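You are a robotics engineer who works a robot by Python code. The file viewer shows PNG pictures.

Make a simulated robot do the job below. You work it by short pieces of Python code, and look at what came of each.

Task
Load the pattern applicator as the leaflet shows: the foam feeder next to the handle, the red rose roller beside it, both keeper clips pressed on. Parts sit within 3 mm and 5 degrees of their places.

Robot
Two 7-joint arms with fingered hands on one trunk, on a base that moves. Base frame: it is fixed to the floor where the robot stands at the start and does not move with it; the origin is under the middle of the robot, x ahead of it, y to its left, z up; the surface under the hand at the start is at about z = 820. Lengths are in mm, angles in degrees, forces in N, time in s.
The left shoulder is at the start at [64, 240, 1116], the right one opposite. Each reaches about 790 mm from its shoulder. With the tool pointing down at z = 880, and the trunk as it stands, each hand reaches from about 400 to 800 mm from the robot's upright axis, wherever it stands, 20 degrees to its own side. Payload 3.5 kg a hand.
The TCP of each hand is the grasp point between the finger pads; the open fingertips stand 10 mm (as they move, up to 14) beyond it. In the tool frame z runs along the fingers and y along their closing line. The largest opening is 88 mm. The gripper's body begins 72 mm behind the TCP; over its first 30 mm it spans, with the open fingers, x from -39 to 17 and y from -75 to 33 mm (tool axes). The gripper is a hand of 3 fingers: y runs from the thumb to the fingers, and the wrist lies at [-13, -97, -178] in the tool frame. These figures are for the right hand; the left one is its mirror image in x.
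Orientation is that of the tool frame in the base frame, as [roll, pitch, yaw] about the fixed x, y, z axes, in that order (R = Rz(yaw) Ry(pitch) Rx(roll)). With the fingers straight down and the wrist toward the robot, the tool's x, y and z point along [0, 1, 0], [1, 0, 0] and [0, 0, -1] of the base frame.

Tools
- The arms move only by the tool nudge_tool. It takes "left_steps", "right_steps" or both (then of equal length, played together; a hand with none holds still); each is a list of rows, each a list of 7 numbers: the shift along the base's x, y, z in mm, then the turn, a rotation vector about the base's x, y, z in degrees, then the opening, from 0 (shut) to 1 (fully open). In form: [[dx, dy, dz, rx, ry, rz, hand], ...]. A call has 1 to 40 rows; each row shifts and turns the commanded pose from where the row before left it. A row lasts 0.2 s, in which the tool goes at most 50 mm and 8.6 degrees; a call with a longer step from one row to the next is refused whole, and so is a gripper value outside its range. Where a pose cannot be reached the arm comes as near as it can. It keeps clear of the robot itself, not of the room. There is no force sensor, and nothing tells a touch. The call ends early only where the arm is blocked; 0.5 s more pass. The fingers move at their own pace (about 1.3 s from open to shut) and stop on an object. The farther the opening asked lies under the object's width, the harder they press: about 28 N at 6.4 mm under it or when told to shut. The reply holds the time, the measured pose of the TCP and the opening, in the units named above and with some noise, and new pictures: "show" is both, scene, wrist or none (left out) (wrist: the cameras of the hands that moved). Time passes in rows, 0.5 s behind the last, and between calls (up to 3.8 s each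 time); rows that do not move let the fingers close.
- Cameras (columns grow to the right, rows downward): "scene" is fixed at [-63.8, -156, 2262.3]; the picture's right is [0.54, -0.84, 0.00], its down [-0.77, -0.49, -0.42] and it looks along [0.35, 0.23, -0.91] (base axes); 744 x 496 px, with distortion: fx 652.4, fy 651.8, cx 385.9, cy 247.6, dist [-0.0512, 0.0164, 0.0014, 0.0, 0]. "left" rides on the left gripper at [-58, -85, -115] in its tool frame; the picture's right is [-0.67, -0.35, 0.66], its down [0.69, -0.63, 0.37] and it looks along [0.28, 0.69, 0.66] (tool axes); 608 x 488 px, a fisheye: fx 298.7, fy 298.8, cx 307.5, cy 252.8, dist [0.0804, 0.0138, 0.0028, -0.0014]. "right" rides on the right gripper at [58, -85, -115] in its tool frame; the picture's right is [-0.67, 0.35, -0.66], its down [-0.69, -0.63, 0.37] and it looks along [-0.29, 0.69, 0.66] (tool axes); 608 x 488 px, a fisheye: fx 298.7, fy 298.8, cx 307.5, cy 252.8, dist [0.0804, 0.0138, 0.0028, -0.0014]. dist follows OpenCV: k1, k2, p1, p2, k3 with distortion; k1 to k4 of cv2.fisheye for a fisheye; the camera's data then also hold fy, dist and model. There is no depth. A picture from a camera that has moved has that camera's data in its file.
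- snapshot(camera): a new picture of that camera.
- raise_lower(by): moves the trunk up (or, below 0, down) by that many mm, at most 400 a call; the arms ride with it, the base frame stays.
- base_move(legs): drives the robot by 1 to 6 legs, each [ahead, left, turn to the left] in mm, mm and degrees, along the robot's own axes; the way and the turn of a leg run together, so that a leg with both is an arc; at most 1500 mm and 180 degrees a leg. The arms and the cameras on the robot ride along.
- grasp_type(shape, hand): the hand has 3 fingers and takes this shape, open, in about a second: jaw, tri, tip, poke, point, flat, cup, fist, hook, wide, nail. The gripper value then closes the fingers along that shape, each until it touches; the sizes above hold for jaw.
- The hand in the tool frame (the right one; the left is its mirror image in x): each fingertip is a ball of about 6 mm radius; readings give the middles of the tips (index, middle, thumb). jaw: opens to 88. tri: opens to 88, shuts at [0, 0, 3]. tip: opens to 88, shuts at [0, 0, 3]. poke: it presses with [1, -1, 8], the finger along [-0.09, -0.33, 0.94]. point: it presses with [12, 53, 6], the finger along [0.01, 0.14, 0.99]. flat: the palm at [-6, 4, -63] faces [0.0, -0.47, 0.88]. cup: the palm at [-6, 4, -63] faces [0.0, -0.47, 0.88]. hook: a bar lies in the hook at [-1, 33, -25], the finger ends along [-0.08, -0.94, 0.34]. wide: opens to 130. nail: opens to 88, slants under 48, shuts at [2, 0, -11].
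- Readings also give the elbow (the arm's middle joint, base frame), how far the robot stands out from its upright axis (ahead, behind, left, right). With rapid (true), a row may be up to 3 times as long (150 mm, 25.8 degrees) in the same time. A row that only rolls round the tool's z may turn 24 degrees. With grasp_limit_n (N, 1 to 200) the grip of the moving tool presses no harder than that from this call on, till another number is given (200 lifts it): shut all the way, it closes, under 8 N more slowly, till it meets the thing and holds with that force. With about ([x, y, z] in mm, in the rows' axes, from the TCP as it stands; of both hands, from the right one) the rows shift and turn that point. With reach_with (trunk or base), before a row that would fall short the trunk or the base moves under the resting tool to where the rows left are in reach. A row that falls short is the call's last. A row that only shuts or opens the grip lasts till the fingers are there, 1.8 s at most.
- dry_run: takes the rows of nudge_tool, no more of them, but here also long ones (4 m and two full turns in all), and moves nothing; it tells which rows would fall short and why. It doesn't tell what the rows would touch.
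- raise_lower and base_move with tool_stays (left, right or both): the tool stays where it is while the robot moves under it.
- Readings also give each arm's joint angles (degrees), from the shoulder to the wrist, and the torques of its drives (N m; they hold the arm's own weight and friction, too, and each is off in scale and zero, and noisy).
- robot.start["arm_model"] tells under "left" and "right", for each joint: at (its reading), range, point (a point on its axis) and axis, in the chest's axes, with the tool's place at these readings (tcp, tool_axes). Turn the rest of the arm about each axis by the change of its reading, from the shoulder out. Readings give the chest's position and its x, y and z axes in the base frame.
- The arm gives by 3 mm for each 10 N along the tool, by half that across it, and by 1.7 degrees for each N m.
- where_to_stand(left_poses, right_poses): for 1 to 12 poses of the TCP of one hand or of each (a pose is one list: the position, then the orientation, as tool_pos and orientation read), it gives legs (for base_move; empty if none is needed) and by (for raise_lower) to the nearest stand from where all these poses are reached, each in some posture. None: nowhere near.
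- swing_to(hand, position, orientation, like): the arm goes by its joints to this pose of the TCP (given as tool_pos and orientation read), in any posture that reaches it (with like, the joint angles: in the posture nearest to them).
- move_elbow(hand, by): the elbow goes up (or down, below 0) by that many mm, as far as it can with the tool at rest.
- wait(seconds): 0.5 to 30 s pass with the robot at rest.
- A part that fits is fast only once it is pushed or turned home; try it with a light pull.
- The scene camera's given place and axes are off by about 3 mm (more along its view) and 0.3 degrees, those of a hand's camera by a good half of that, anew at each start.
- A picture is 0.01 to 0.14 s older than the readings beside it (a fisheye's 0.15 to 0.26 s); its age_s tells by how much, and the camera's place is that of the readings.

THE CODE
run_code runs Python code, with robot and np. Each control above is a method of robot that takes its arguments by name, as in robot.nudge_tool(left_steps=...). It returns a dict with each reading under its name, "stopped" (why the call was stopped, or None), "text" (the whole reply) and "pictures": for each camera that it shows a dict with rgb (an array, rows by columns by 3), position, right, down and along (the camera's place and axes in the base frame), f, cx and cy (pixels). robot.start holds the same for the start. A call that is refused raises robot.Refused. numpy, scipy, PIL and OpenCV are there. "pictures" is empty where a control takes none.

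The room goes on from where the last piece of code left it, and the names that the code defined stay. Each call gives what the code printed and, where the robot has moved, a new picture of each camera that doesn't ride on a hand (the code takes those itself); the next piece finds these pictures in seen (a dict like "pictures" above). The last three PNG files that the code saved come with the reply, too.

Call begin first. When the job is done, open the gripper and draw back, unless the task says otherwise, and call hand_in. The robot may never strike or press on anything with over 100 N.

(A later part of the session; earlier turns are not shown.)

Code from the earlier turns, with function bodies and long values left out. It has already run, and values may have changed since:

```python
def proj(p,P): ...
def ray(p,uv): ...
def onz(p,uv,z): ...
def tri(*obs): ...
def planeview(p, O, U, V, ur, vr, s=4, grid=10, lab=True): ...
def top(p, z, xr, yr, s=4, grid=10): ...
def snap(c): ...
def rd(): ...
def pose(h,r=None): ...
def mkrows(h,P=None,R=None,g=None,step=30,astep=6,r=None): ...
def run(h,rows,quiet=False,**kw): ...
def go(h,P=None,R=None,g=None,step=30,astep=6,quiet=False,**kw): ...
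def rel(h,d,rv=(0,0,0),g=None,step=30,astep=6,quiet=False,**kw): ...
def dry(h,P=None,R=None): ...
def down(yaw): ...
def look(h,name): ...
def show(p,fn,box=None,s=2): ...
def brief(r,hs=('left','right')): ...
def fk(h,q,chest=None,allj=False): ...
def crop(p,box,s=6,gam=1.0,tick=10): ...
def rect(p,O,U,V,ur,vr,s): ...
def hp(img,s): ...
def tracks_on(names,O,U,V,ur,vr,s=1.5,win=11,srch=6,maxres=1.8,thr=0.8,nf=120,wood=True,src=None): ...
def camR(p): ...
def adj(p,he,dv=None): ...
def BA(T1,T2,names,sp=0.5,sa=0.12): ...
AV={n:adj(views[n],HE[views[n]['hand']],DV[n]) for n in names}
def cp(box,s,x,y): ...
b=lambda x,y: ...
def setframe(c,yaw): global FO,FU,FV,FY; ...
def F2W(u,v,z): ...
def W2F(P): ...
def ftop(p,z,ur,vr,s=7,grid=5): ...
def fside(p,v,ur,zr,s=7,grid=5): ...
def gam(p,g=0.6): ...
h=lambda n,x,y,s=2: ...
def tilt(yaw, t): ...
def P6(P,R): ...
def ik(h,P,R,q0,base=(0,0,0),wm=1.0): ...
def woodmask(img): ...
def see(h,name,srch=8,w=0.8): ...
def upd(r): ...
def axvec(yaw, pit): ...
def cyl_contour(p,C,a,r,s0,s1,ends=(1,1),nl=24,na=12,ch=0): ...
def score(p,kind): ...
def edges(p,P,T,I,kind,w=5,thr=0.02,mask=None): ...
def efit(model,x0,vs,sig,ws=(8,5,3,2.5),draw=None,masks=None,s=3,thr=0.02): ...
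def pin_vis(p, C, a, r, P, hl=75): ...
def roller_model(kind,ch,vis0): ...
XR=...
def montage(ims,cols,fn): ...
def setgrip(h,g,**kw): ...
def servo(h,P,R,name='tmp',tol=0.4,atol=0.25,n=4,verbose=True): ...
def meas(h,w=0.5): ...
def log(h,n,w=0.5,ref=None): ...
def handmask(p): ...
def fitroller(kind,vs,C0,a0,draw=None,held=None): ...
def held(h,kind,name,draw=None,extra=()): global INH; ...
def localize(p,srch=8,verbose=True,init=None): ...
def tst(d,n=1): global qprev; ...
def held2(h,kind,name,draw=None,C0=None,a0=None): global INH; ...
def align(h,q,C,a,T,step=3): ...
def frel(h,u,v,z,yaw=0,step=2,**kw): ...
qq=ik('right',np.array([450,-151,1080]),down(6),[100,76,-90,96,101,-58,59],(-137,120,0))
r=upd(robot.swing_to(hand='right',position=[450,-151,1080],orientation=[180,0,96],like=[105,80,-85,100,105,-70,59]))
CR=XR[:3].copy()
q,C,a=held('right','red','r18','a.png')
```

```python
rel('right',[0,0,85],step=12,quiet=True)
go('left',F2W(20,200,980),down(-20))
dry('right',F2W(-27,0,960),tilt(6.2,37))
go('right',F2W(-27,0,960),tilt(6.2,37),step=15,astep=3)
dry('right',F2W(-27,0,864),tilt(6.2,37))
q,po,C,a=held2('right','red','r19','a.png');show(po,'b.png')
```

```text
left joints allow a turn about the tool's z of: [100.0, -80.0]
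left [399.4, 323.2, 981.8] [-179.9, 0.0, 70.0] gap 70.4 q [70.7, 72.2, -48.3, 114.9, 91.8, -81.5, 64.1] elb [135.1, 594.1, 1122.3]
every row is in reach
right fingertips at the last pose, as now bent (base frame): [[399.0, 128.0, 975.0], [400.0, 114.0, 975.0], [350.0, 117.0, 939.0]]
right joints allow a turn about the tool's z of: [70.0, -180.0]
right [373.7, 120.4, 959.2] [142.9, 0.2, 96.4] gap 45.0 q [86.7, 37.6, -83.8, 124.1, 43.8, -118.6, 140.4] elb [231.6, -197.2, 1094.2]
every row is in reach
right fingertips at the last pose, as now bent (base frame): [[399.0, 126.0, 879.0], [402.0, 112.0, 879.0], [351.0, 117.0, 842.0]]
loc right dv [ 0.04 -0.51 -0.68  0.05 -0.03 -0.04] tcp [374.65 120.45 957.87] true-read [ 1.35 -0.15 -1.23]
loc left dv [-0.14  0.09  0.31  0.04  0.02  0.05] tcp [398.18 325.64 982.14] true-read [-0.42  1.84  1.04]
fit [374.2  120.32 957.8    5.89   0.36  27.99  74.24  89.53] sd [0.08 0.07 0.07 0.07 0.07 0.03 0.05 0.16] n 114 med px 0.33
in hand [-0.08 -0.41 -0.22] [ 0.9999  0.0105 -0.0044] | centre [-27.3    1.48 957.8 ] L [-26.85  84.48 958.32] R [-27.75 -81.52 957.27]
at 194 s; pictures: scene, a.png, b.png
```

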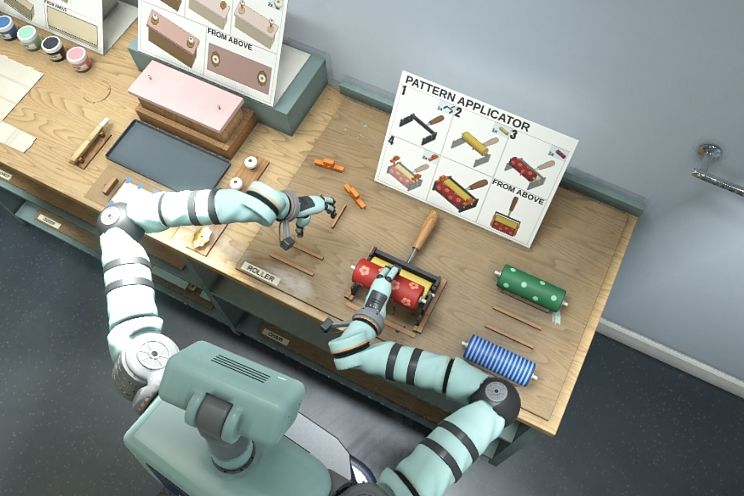

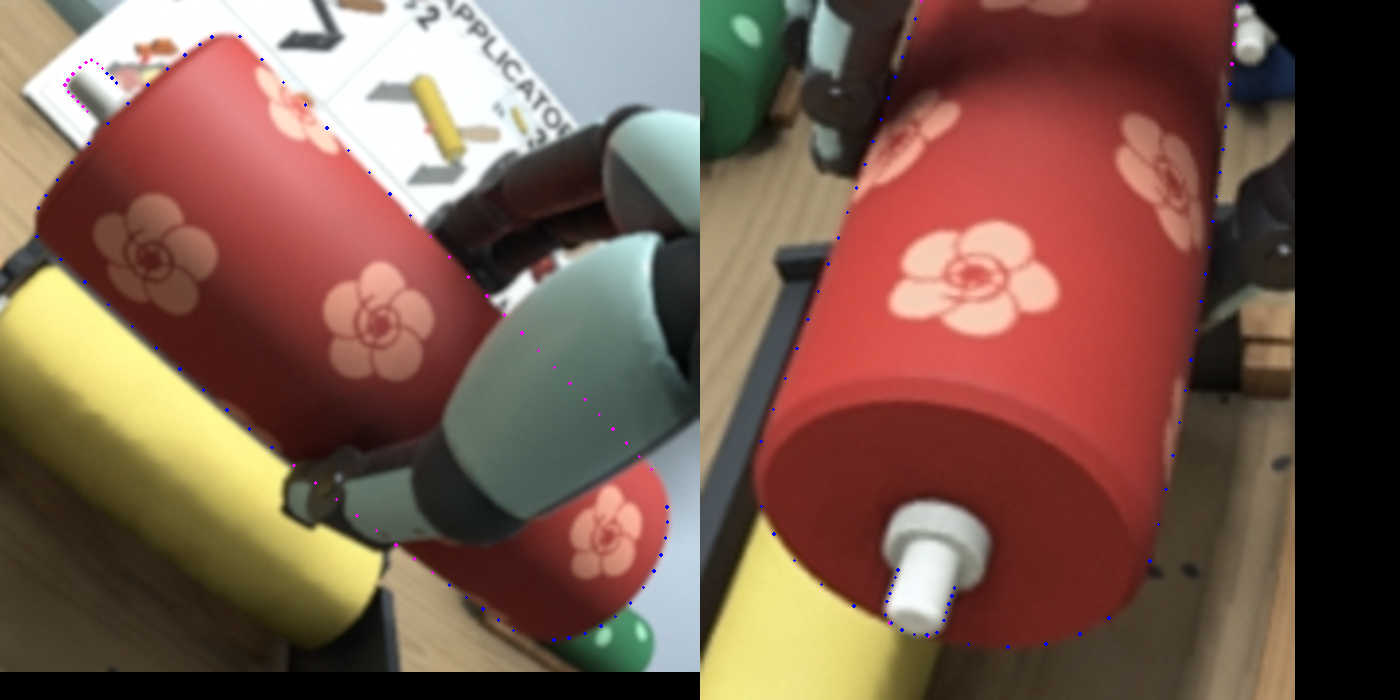

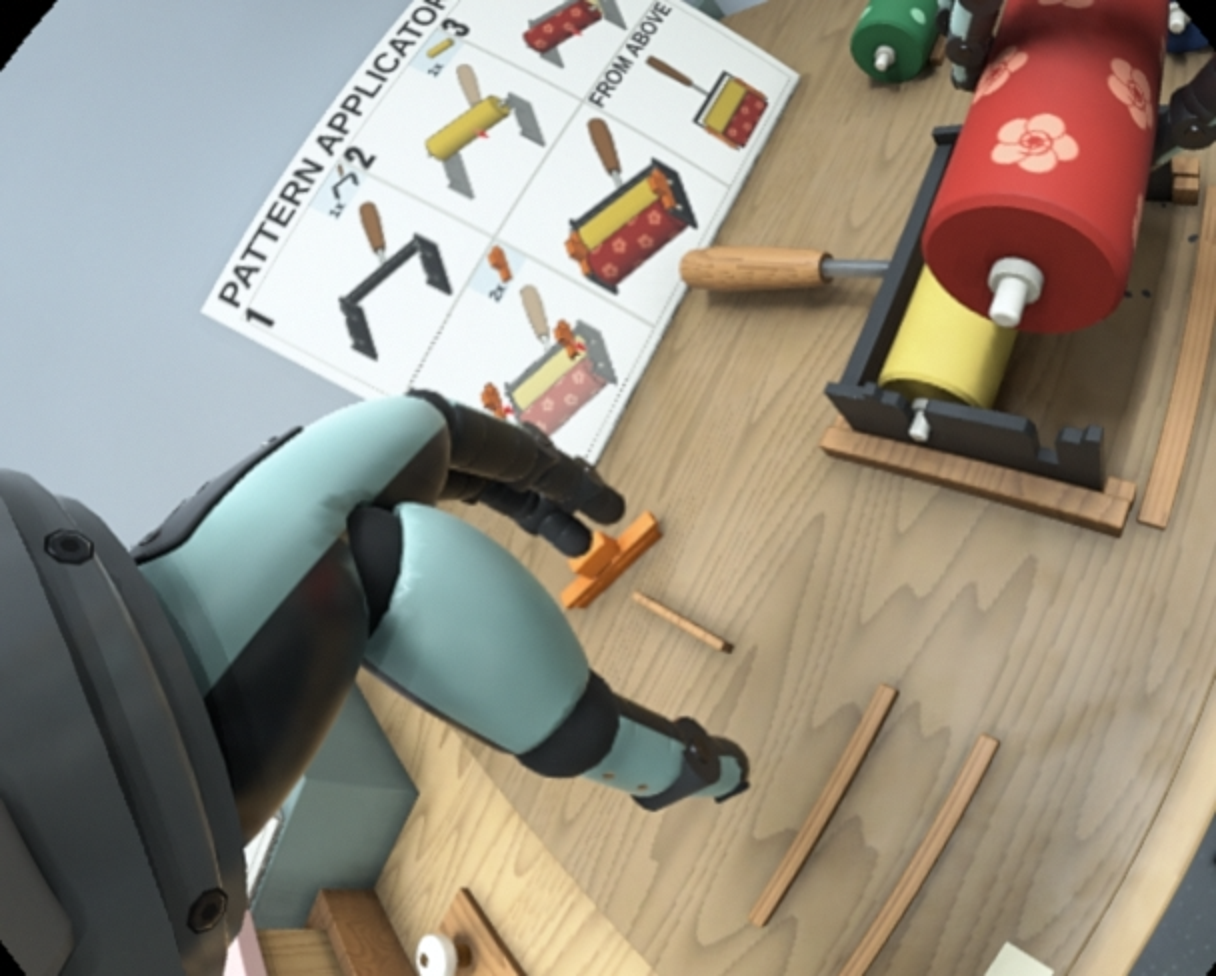

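```python
align('right',q,C,a,F2W(-26.9,0.1,905),step=8)
q,po,C,a=held2('right','red','r20')
align('right',q,C,a,F2W(-26.9,0.1,891),step=3)
q,po,C,a=held2('right','red','r21','a.png')
montage([ftop(gam(po),882.1,(-55,80),(65,100),8),ftop(gam(po),C[2],(-55,80),(65,100),8)],2,'b.png')
print(rd()['right_elbow'],rd()['right_joint angles'])
```

```text
move [  0.55  -1.32 -52.8 ] [-0.36 -0.04  0.31]
loc right dv [ 1.2   1.06 -0.82 -0.01  0.02 -0.02] tcp [375.67 119.22 905.87] true-read [ 1.17  0.62 -1.63]
loc left dv [-0.21  0.05  0.38  0.04  0.02  0.05] tcp [398.5  325.91 981.99] true-read [-0.4   1.81  1.09]
fit [375.68 118.74 905.4    6.9    0.34  28.15  74.52  89.66] sd [0.1  0.11 0.11 0.09 0.1  0.05 0.14 0.09] n 125 med px 0.33
in hand [-0.47 -0.32  0.34] [ 0.9999  0.0043 -0.0097] | centre [-26.    -0.25 905.4 ] L [-27.01  82.74 905.89] R [-24.99 -83.25 904.91]
move [ -0.93   0.26 -14.4 ] [-0.34 -0.04 -0.7 ]
loc right dv [ 0.19  0.61 -0.55 -0.03  0.08 -0.05] tcp [375.34 119.53 890.47] true-read [ 1.74 -0.47 -1.23]
loc left dv [-0.23  0.07  0.34  0.04  0.02  0.05] tcp [398.49 325.93 981.95] true-read [-0.41  1.83  1.05]
fit [374.65 118.63 890.26   6.33  -0.22  28.    74.76  89.67] sd [0.13 0.11 0.09 0.1  0.07 0.05 0.16 0.09] n 113 med px 0.29
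in hand [-0.82 -0.76 -0.29] [ 1.      0.0039 -0.0091] | centre [-27.03  -0.25 890.26] L [-27.23  82.74 889.94] R [-26.84 -83.25 890.57]
[229.5, -187.0, 1059.6] [81.7, 34.4, -91.2, 118.5, 33.3, -115.1, 143.2]
at 199 s; pictures: scene, a.png, b.png
```

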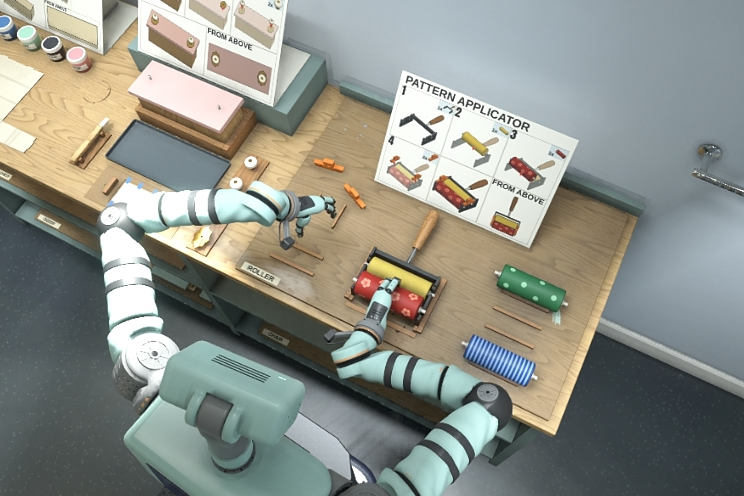

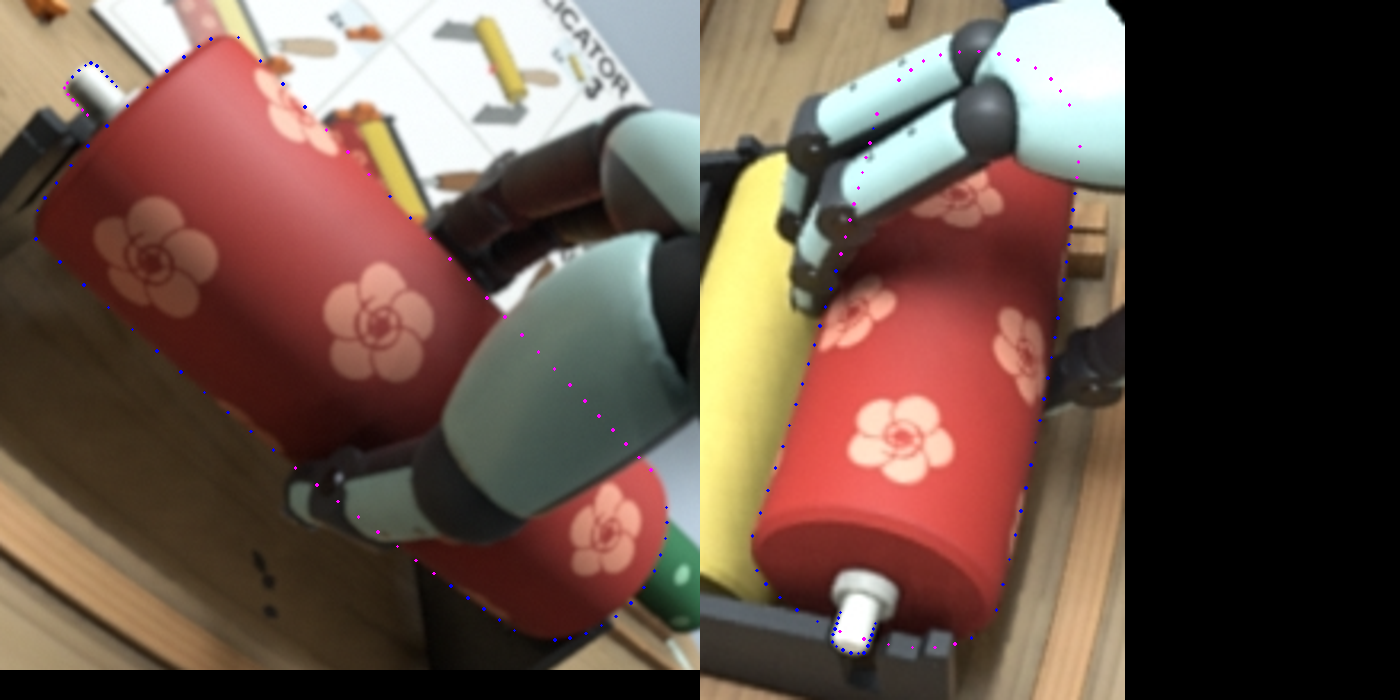

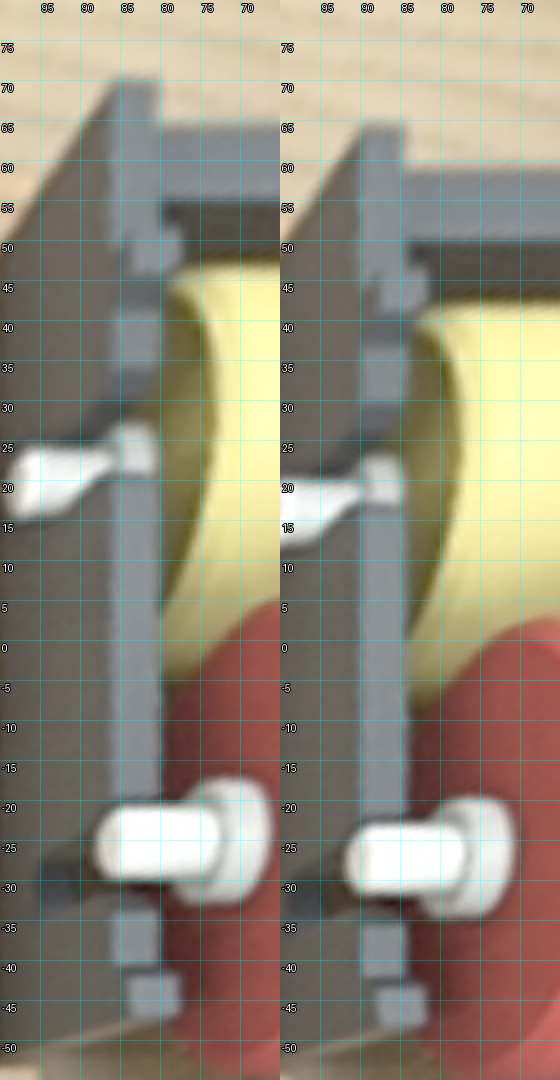

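```python
ims=[]
for k,zt_ in enumerate([886,881,875,868]):
    d=np.array([-26.9,0.15,zt_])-W2F(C);frel('right',0.7*d[0],0.8*d[1],d[2],step=1.5)
    q,po,C,a=held2('right','red','r22_%d'%k)
    ims.append(crop(po,(470,140,590,260),4,0.8))
    if abs(a[2])>0.02 or C[2]>zt_+1.8: print('halt');break
montage(ims,2,'a.png');show(po,'b.png')
```

```text
loc right dv [-0.4   1.11 -1.83 -0.   -0.02 -0.07] tcp [374.67 118.95 887.21] true-read [ 0.77  0.45 -1.99]
loc left dv [-0.23  0.06  0.3   0.04  0.02  0.05] tcp [398.49 325.92 981.93] true-read [-0.41  1.82  1.03]
fit [374.63 118.06 886.82   6.39  -0.2   28.29  75.01  89.77] sd [0.15 0.16 0.11 0.12 0.09 0.05 0.2  0.16] n 113 med px 0.37
in hand [-0.88 -0.35  0.23] [ 0.9999  0.0034 -0.0098] | centre [-27.12  -0.82 886.82] L [-27.4   82.18 886.52] R [-26.84 -83.82 887.11]
loc right dv [ 0.   -0.91 -0.63  0.04  0.11 -0.04] tcp [374.56 119.79 881.51] true-read [ 0.46  0.69 -1.09]
loc left dv [-0.22  0.09  0.37  0.04  0.02  0.05] tcp [398.49 325.95 981.98] true-read [-0.41  1.85  1.08]
fit [374.86 119.03 880.93   6.03   0.44  28.28  75.36  90.29] sd [0.13 0.17 0.14 0.1  0.11 0.06 0.21 0.22] n 111 med px 0.38
in hand [-0.78 -0.18  0.6 ] [ 0.9998  0.0156 -0.0146] | centre [-26.78   0.13 880.93] L [-26.53  83.12 881.57] R [-27.03 -82.87 880.3 ]
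loc right dv [ 0.3   0.25 -1.16  0.01 -0.04 -0.08] tcp [374.97 119.78 874.27] true-read [ 0.27  1.08 -0.83]
loc left dv [-0.18  0.13  0.34  0.04  0.02  0.05] tcp [398.44 325.97 981.96] true-read [-0.46  1.87  1.06]
fit [374.88 119.06 874.07   5.95   0.21  28.23  75.23  89.67] sd [0.11 0.12 0.09 0.1  0.11 0.05 0.16 0.09] n 103 med px 0.36
in hand [-0.71 -0.26  0.07] [ 0.9998  0.0138 -0.0108] | centre [-26.76   0.15 874.07] L [-26.4   83.15 874.38] R [-27.13 -82.85 873.76]
loc right dv [-0.39  1.13 -0.95  0.01  0.02  0.02] tcp [375.15 120.49 868.77] true-read [ 1.55  0.09 -1.93]
loc left dv [-0.21  0.11  0.36  0.04  0.03  0.05] tcp [398.5  325.97 981.97] true-read [-0.4   1.87  1.07]
fit [375.33 119.45 868.67   6.06  -0.19  28.17  75.63  89.63] sd [0.11 0.12 0.1  0.09 0.1  0.05 0.16 0.1 ] n 104 med px 0.33
in hand [-1.05 -0.02  0.14] [ 0.9999  0.0078 -0.007 ] | centre [-26.27   0.49 868.67] L [-26.07  83.48 868.4 ] R [-26.47 -82.51 868.94]
at 207 s; pictures: scene, a.png, b.png
```

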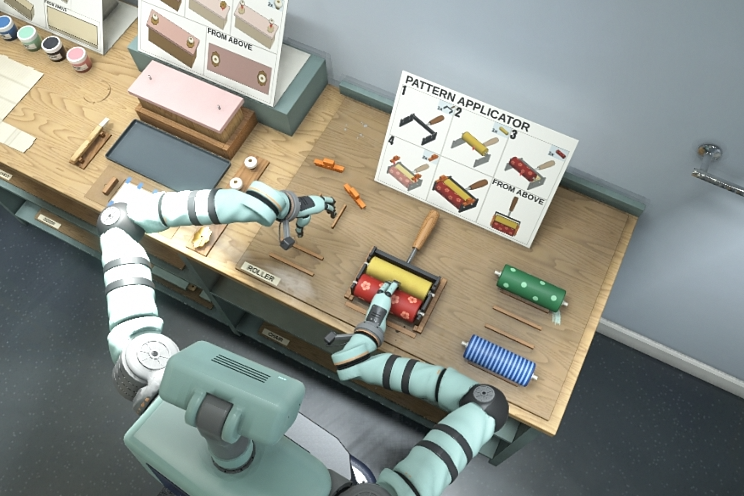

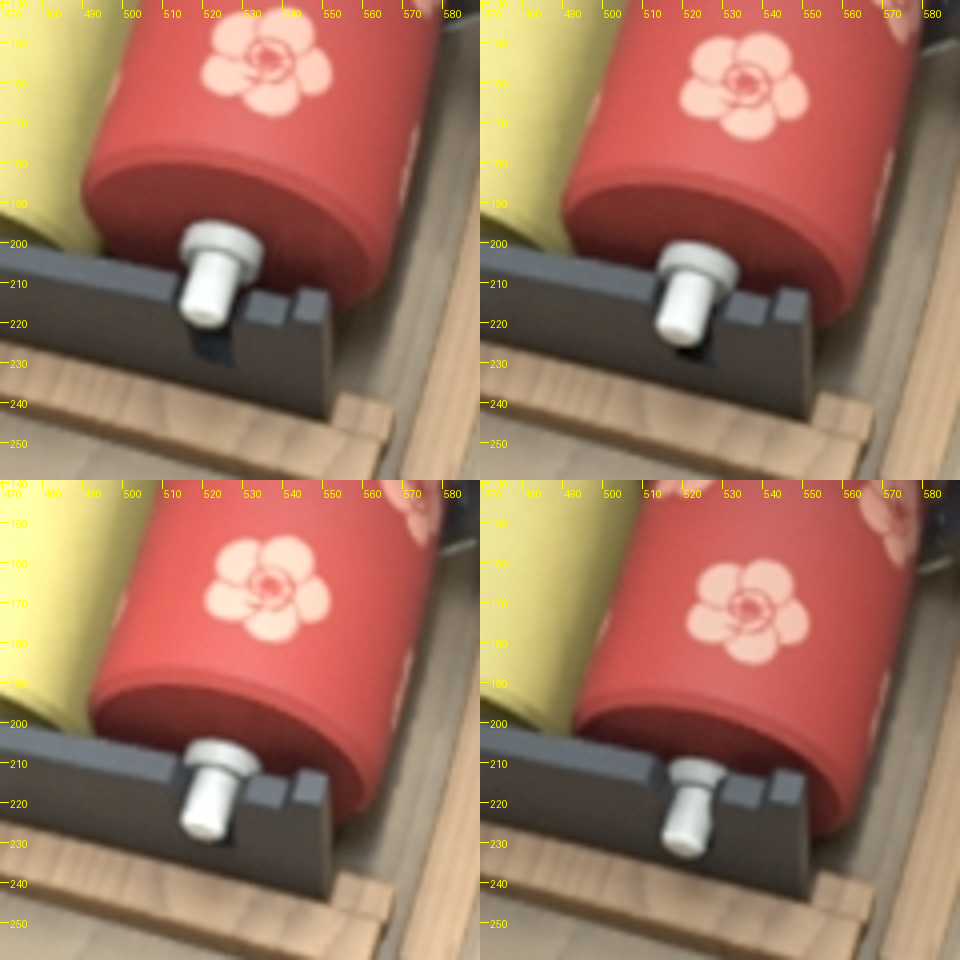

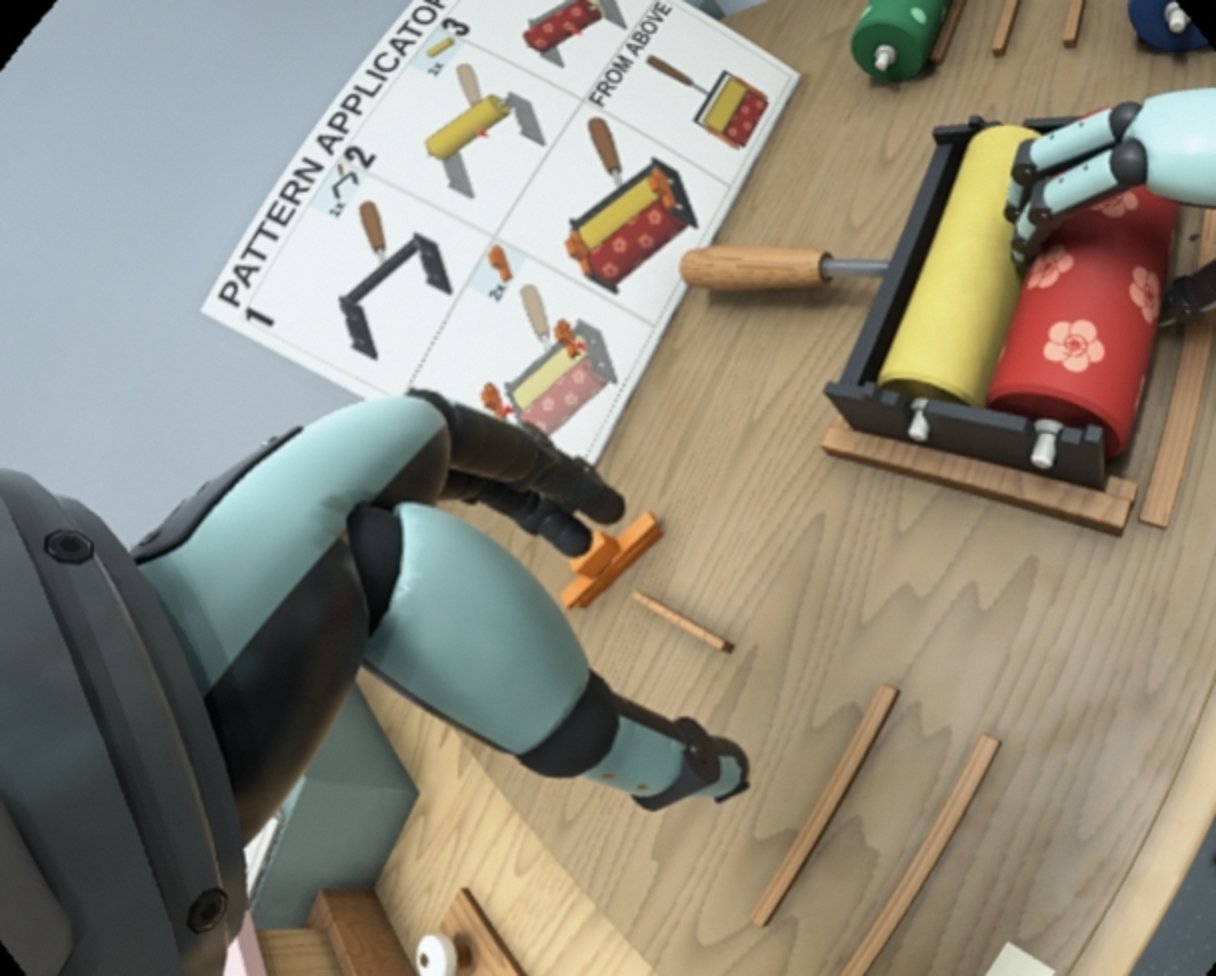

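```python
frel('right',-0.5,-0.2,-1.5,step=1)
setgrip('right',0.70)
po=see('left','r23');i1=crop(po,(400,30,608,280),4)
zt=pose('right')[1].apply([0,0,1])
rel('right',-28*zt,step=4,quiet=True)
po=see('left','r24');i2=crop(po,(400,30,608,280),4)
montage([i1,i2],2,'a.png')
rel('right',-20*zt+[0,0,50],step=10,quiet=True)
go('right',[440,-30,990],down(20),g=0.8,step=25,astep=4)
pl=see('left','r25');pr=see('right','r26')
C1,a1=fitroller('red',[pl,pr],F2W(-27,0,864),FV,'b.png');print(W2F(C1),W2F(C1+83*a1),W2F(C1-83*a1))
```

```text
gap 61.3 [[5.8, 36.4, 2.2], [-8.9, 37.1, 3.6], [-0.7, -39.0, 1.8]]
loc left dv [-0.14  0.07  0.37  0.04  0.02  0.05] tcp [398.39 325.93 982.  ] true-read [-0.41  1.83  1.1 ]
loc left dv [-0.15  0.08  0.4   0.04  0.02  0.05] tcp [398.38 325.95 982.03] true-read [-0.42  1.85  1.13]
right joints allow a turn about the tool's z of: [110.0, -110.0]
right [439.9, -31.2, 993.0] [-180.0, -0.2, 110.1] gap 68.3 q [96.2, 66.5, -76.9, 104.5, 92.3, -68.5, 65.3] elb [174.3, -305.7, 1182.0]
loc left dv [-0.2   0.12  0.44  0.03  0.02  0.05] tcp [398.42 325.32 982.17] true-read [-0.38  1.82  1.07]
loc right dv [ 1.37 -0.08  0.63 -0.15  0.04 -0.02] tcp [439.88 -31.91 992.37] true-read [-0.02 -0.71 -0.63]
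fit [374.93 119.13 867.88   6.44   0.75  27.99  71.37  90.45] sd [0.07 0.12 0.22 0.06 0.2  0.04 0.18 0.15] n 144 med px 0.29
[-26.69825695   0.21797643 867.88051833] [-27.05312256  83.21014741 868.96385874] [-26.34339133 -82.77419455 866.79717792]
at 219 s; pictures: scene, a.png, b.png
```

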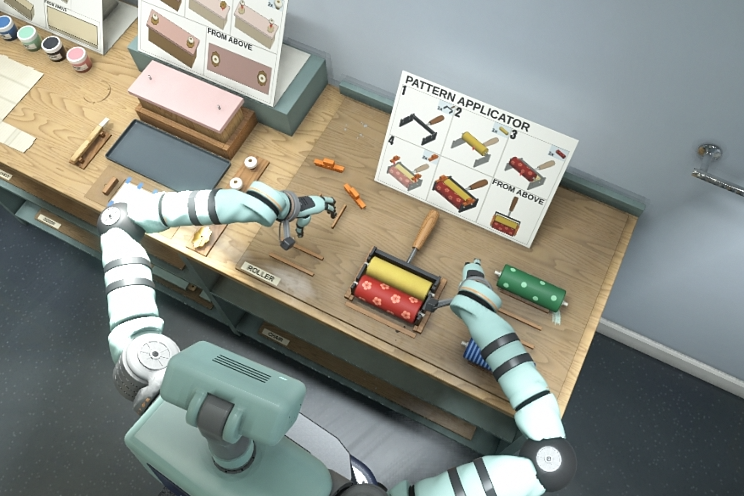

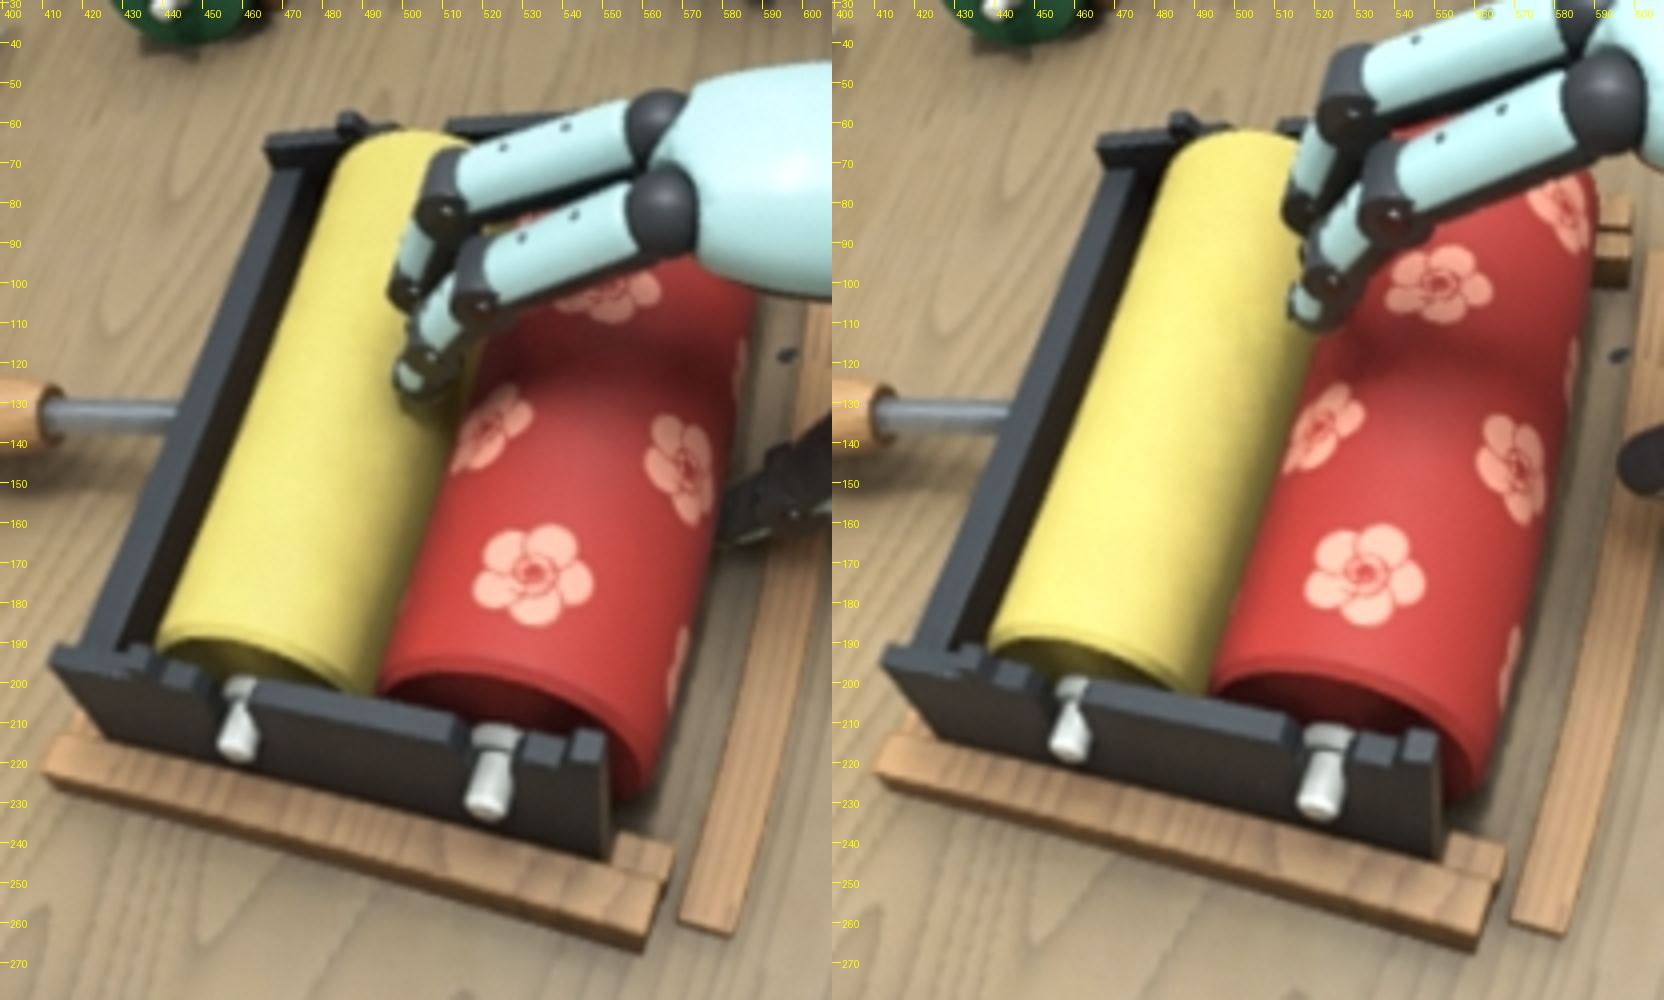

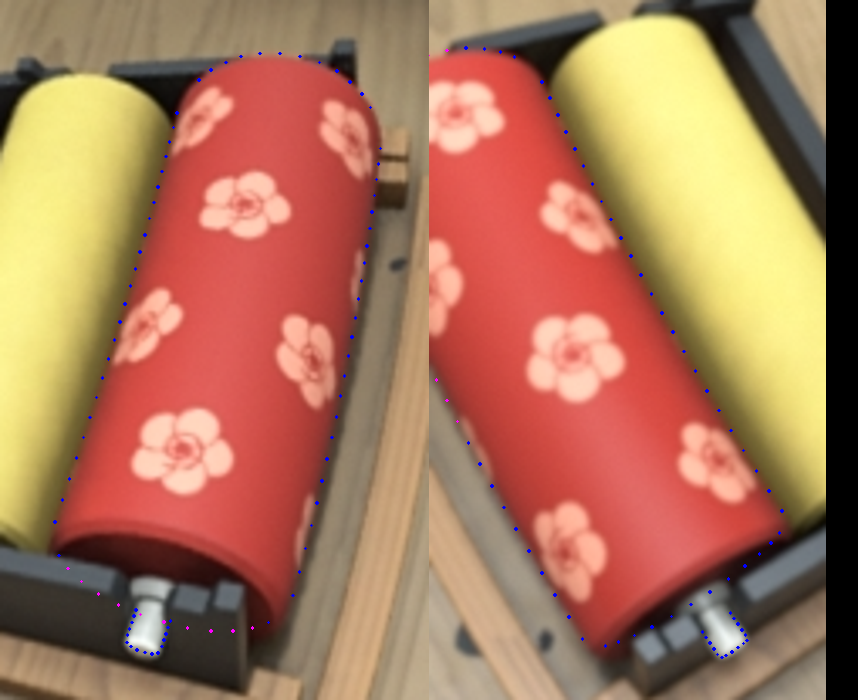

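```python
go('left',F2W(40,230,900),down(-25))
go('right',F2W(40,-190,930),down(35))
pl=see('left','s1');pr=see('right','s2')
montage([fside(gam(pl),89.8,(-55,75),(835,895),10),fside(gam(pr),-89.6,(-55,75),(835,895),10)],1,'a.png')
montage([show(pl,None,(380,0,608,260),3.5),show(pr,None,(0,0,228,260),3.5)],2,'b.png')
```

```text
left joints allow a turn about the tool's z of: [120.0, -80.0]
left [415.4, 355.4, 898.7] [179.9, -0.2, 64.8] gap 70.4 q [58.9, 70.5, -48.0, 108.1, 83.7, -67.4, 46.1] elb [113.9, 601.4, 1077.1]
right joints allow a turn about the tool's z of: [140.0, -100.0]
right [459.6, -62.0, 930.0] [179.9, 0.4, 125.0] gap 68.3 q [84.8, 66.2, -73.8, 95.7, 96.3, -55.1, 31.7] elb [170.4, -317.7, 1142.1]
loc left dv [-0.2   0.3   0.73  0.05  0.05  0.06] tcp [415.1  356.14 899.92] true-read [-0.7   1.14  0.72]
loc right dv [-0.02 -1.01 -0.37  0.06  0.01  0.07] tcp [459.88 -63.14 929.39] true-read [ 0.38 -1.34 -0.71]
at 223 s; pictures: scene, a.png, b.png
```

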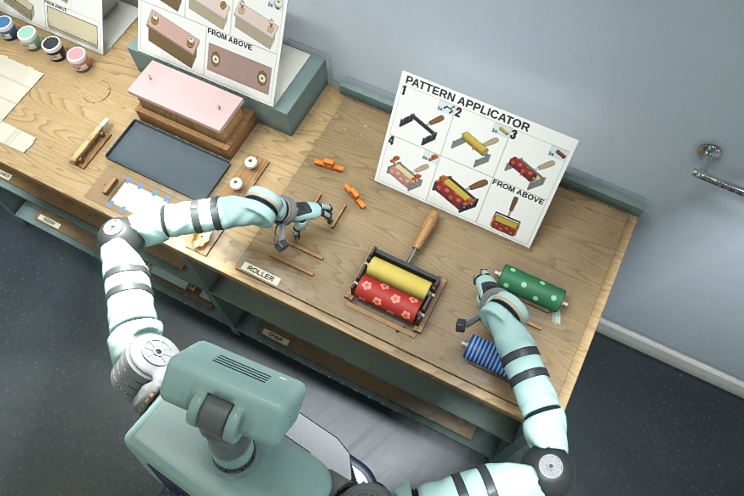

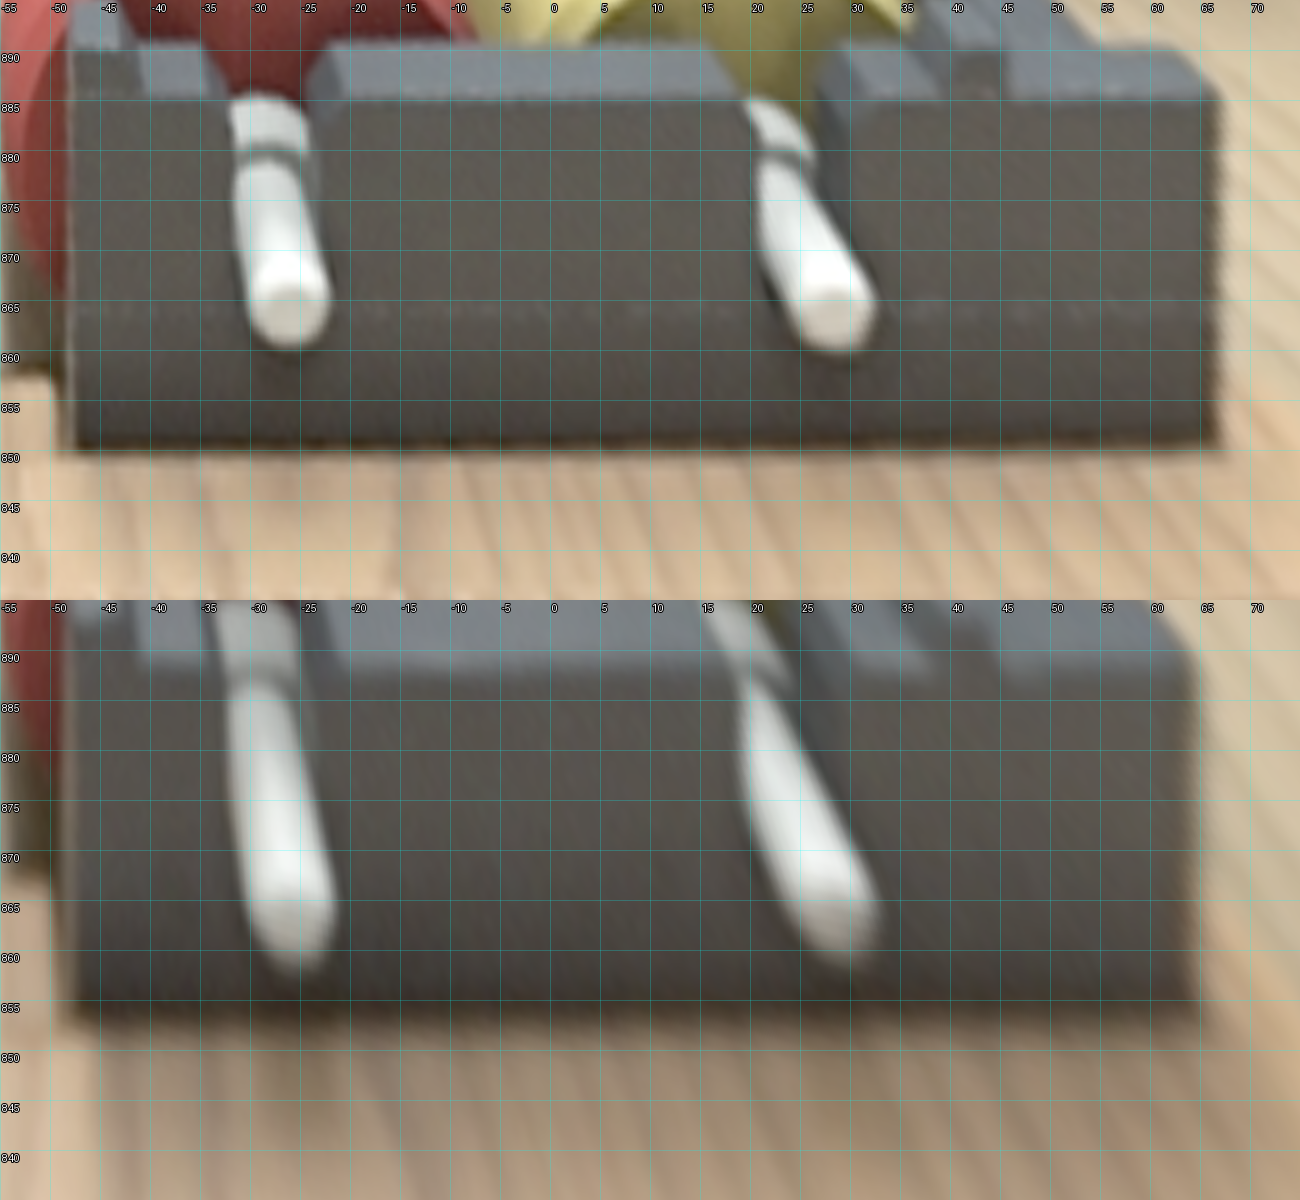

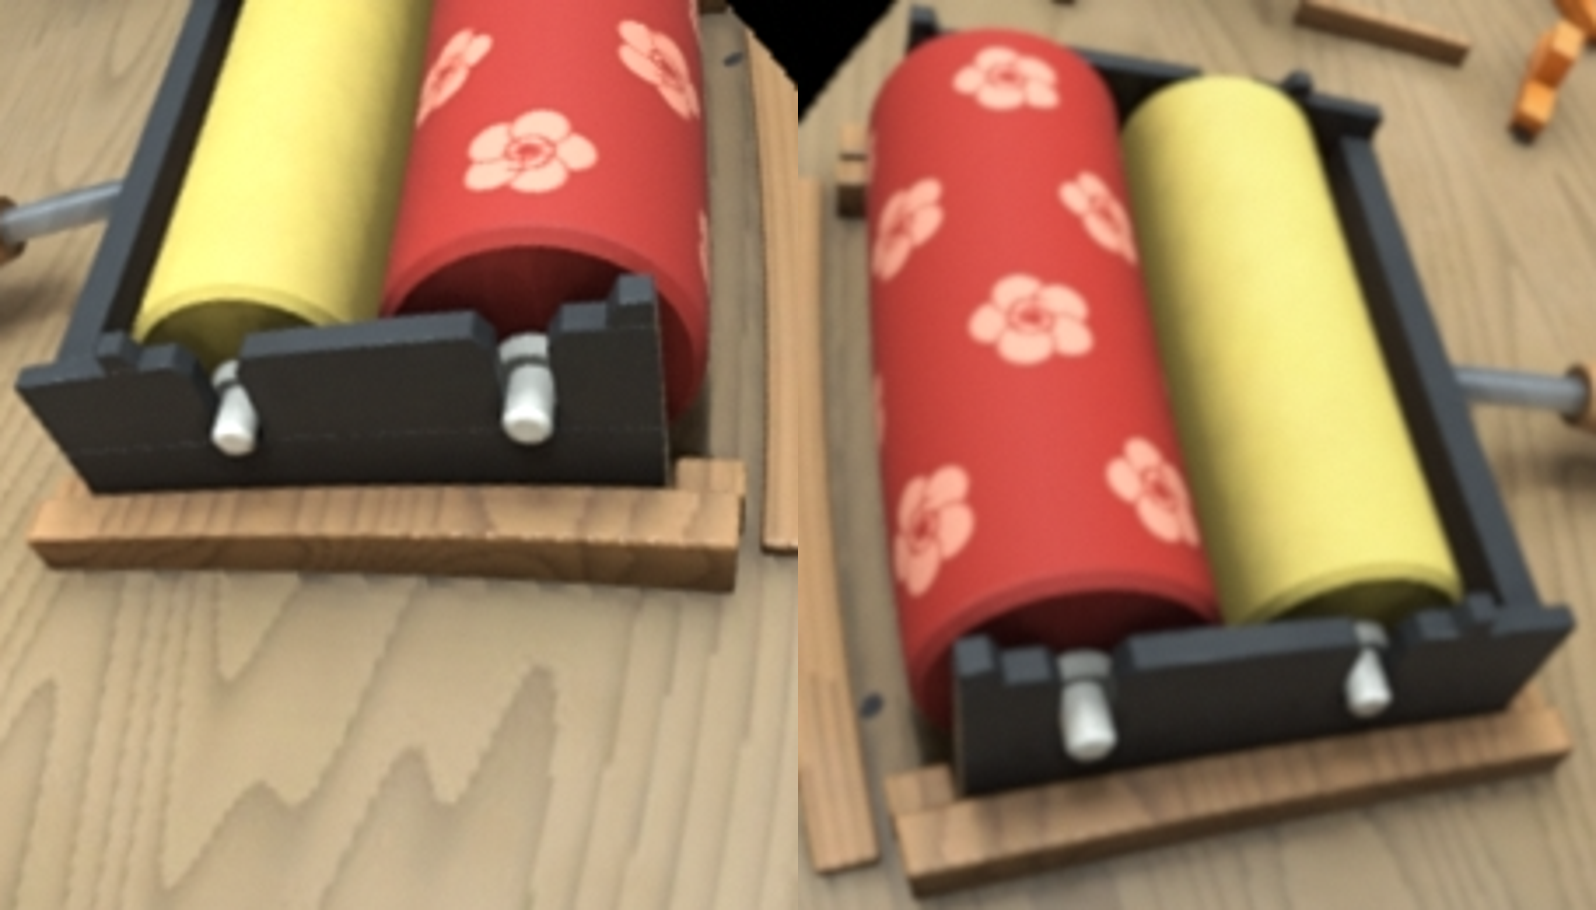

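```python
montage([crop(AV['c2'],(455,135,600,235),6,0.8),crop(AV['c4'],(395,260,550,345),5,0.8),crop(AV['c3'],(370,130,480,240),6,0.8),crop(AV['c2'],(320,205,430,320),6,0.8)],2,'a.png')
montage([top(AV[n],843,(540,660),(290,520),3.5,10) for n in ['c2','c4','c3','r7']],2,'b.png')
```

```text
at 223 s; pictures: a.png, b.png
```

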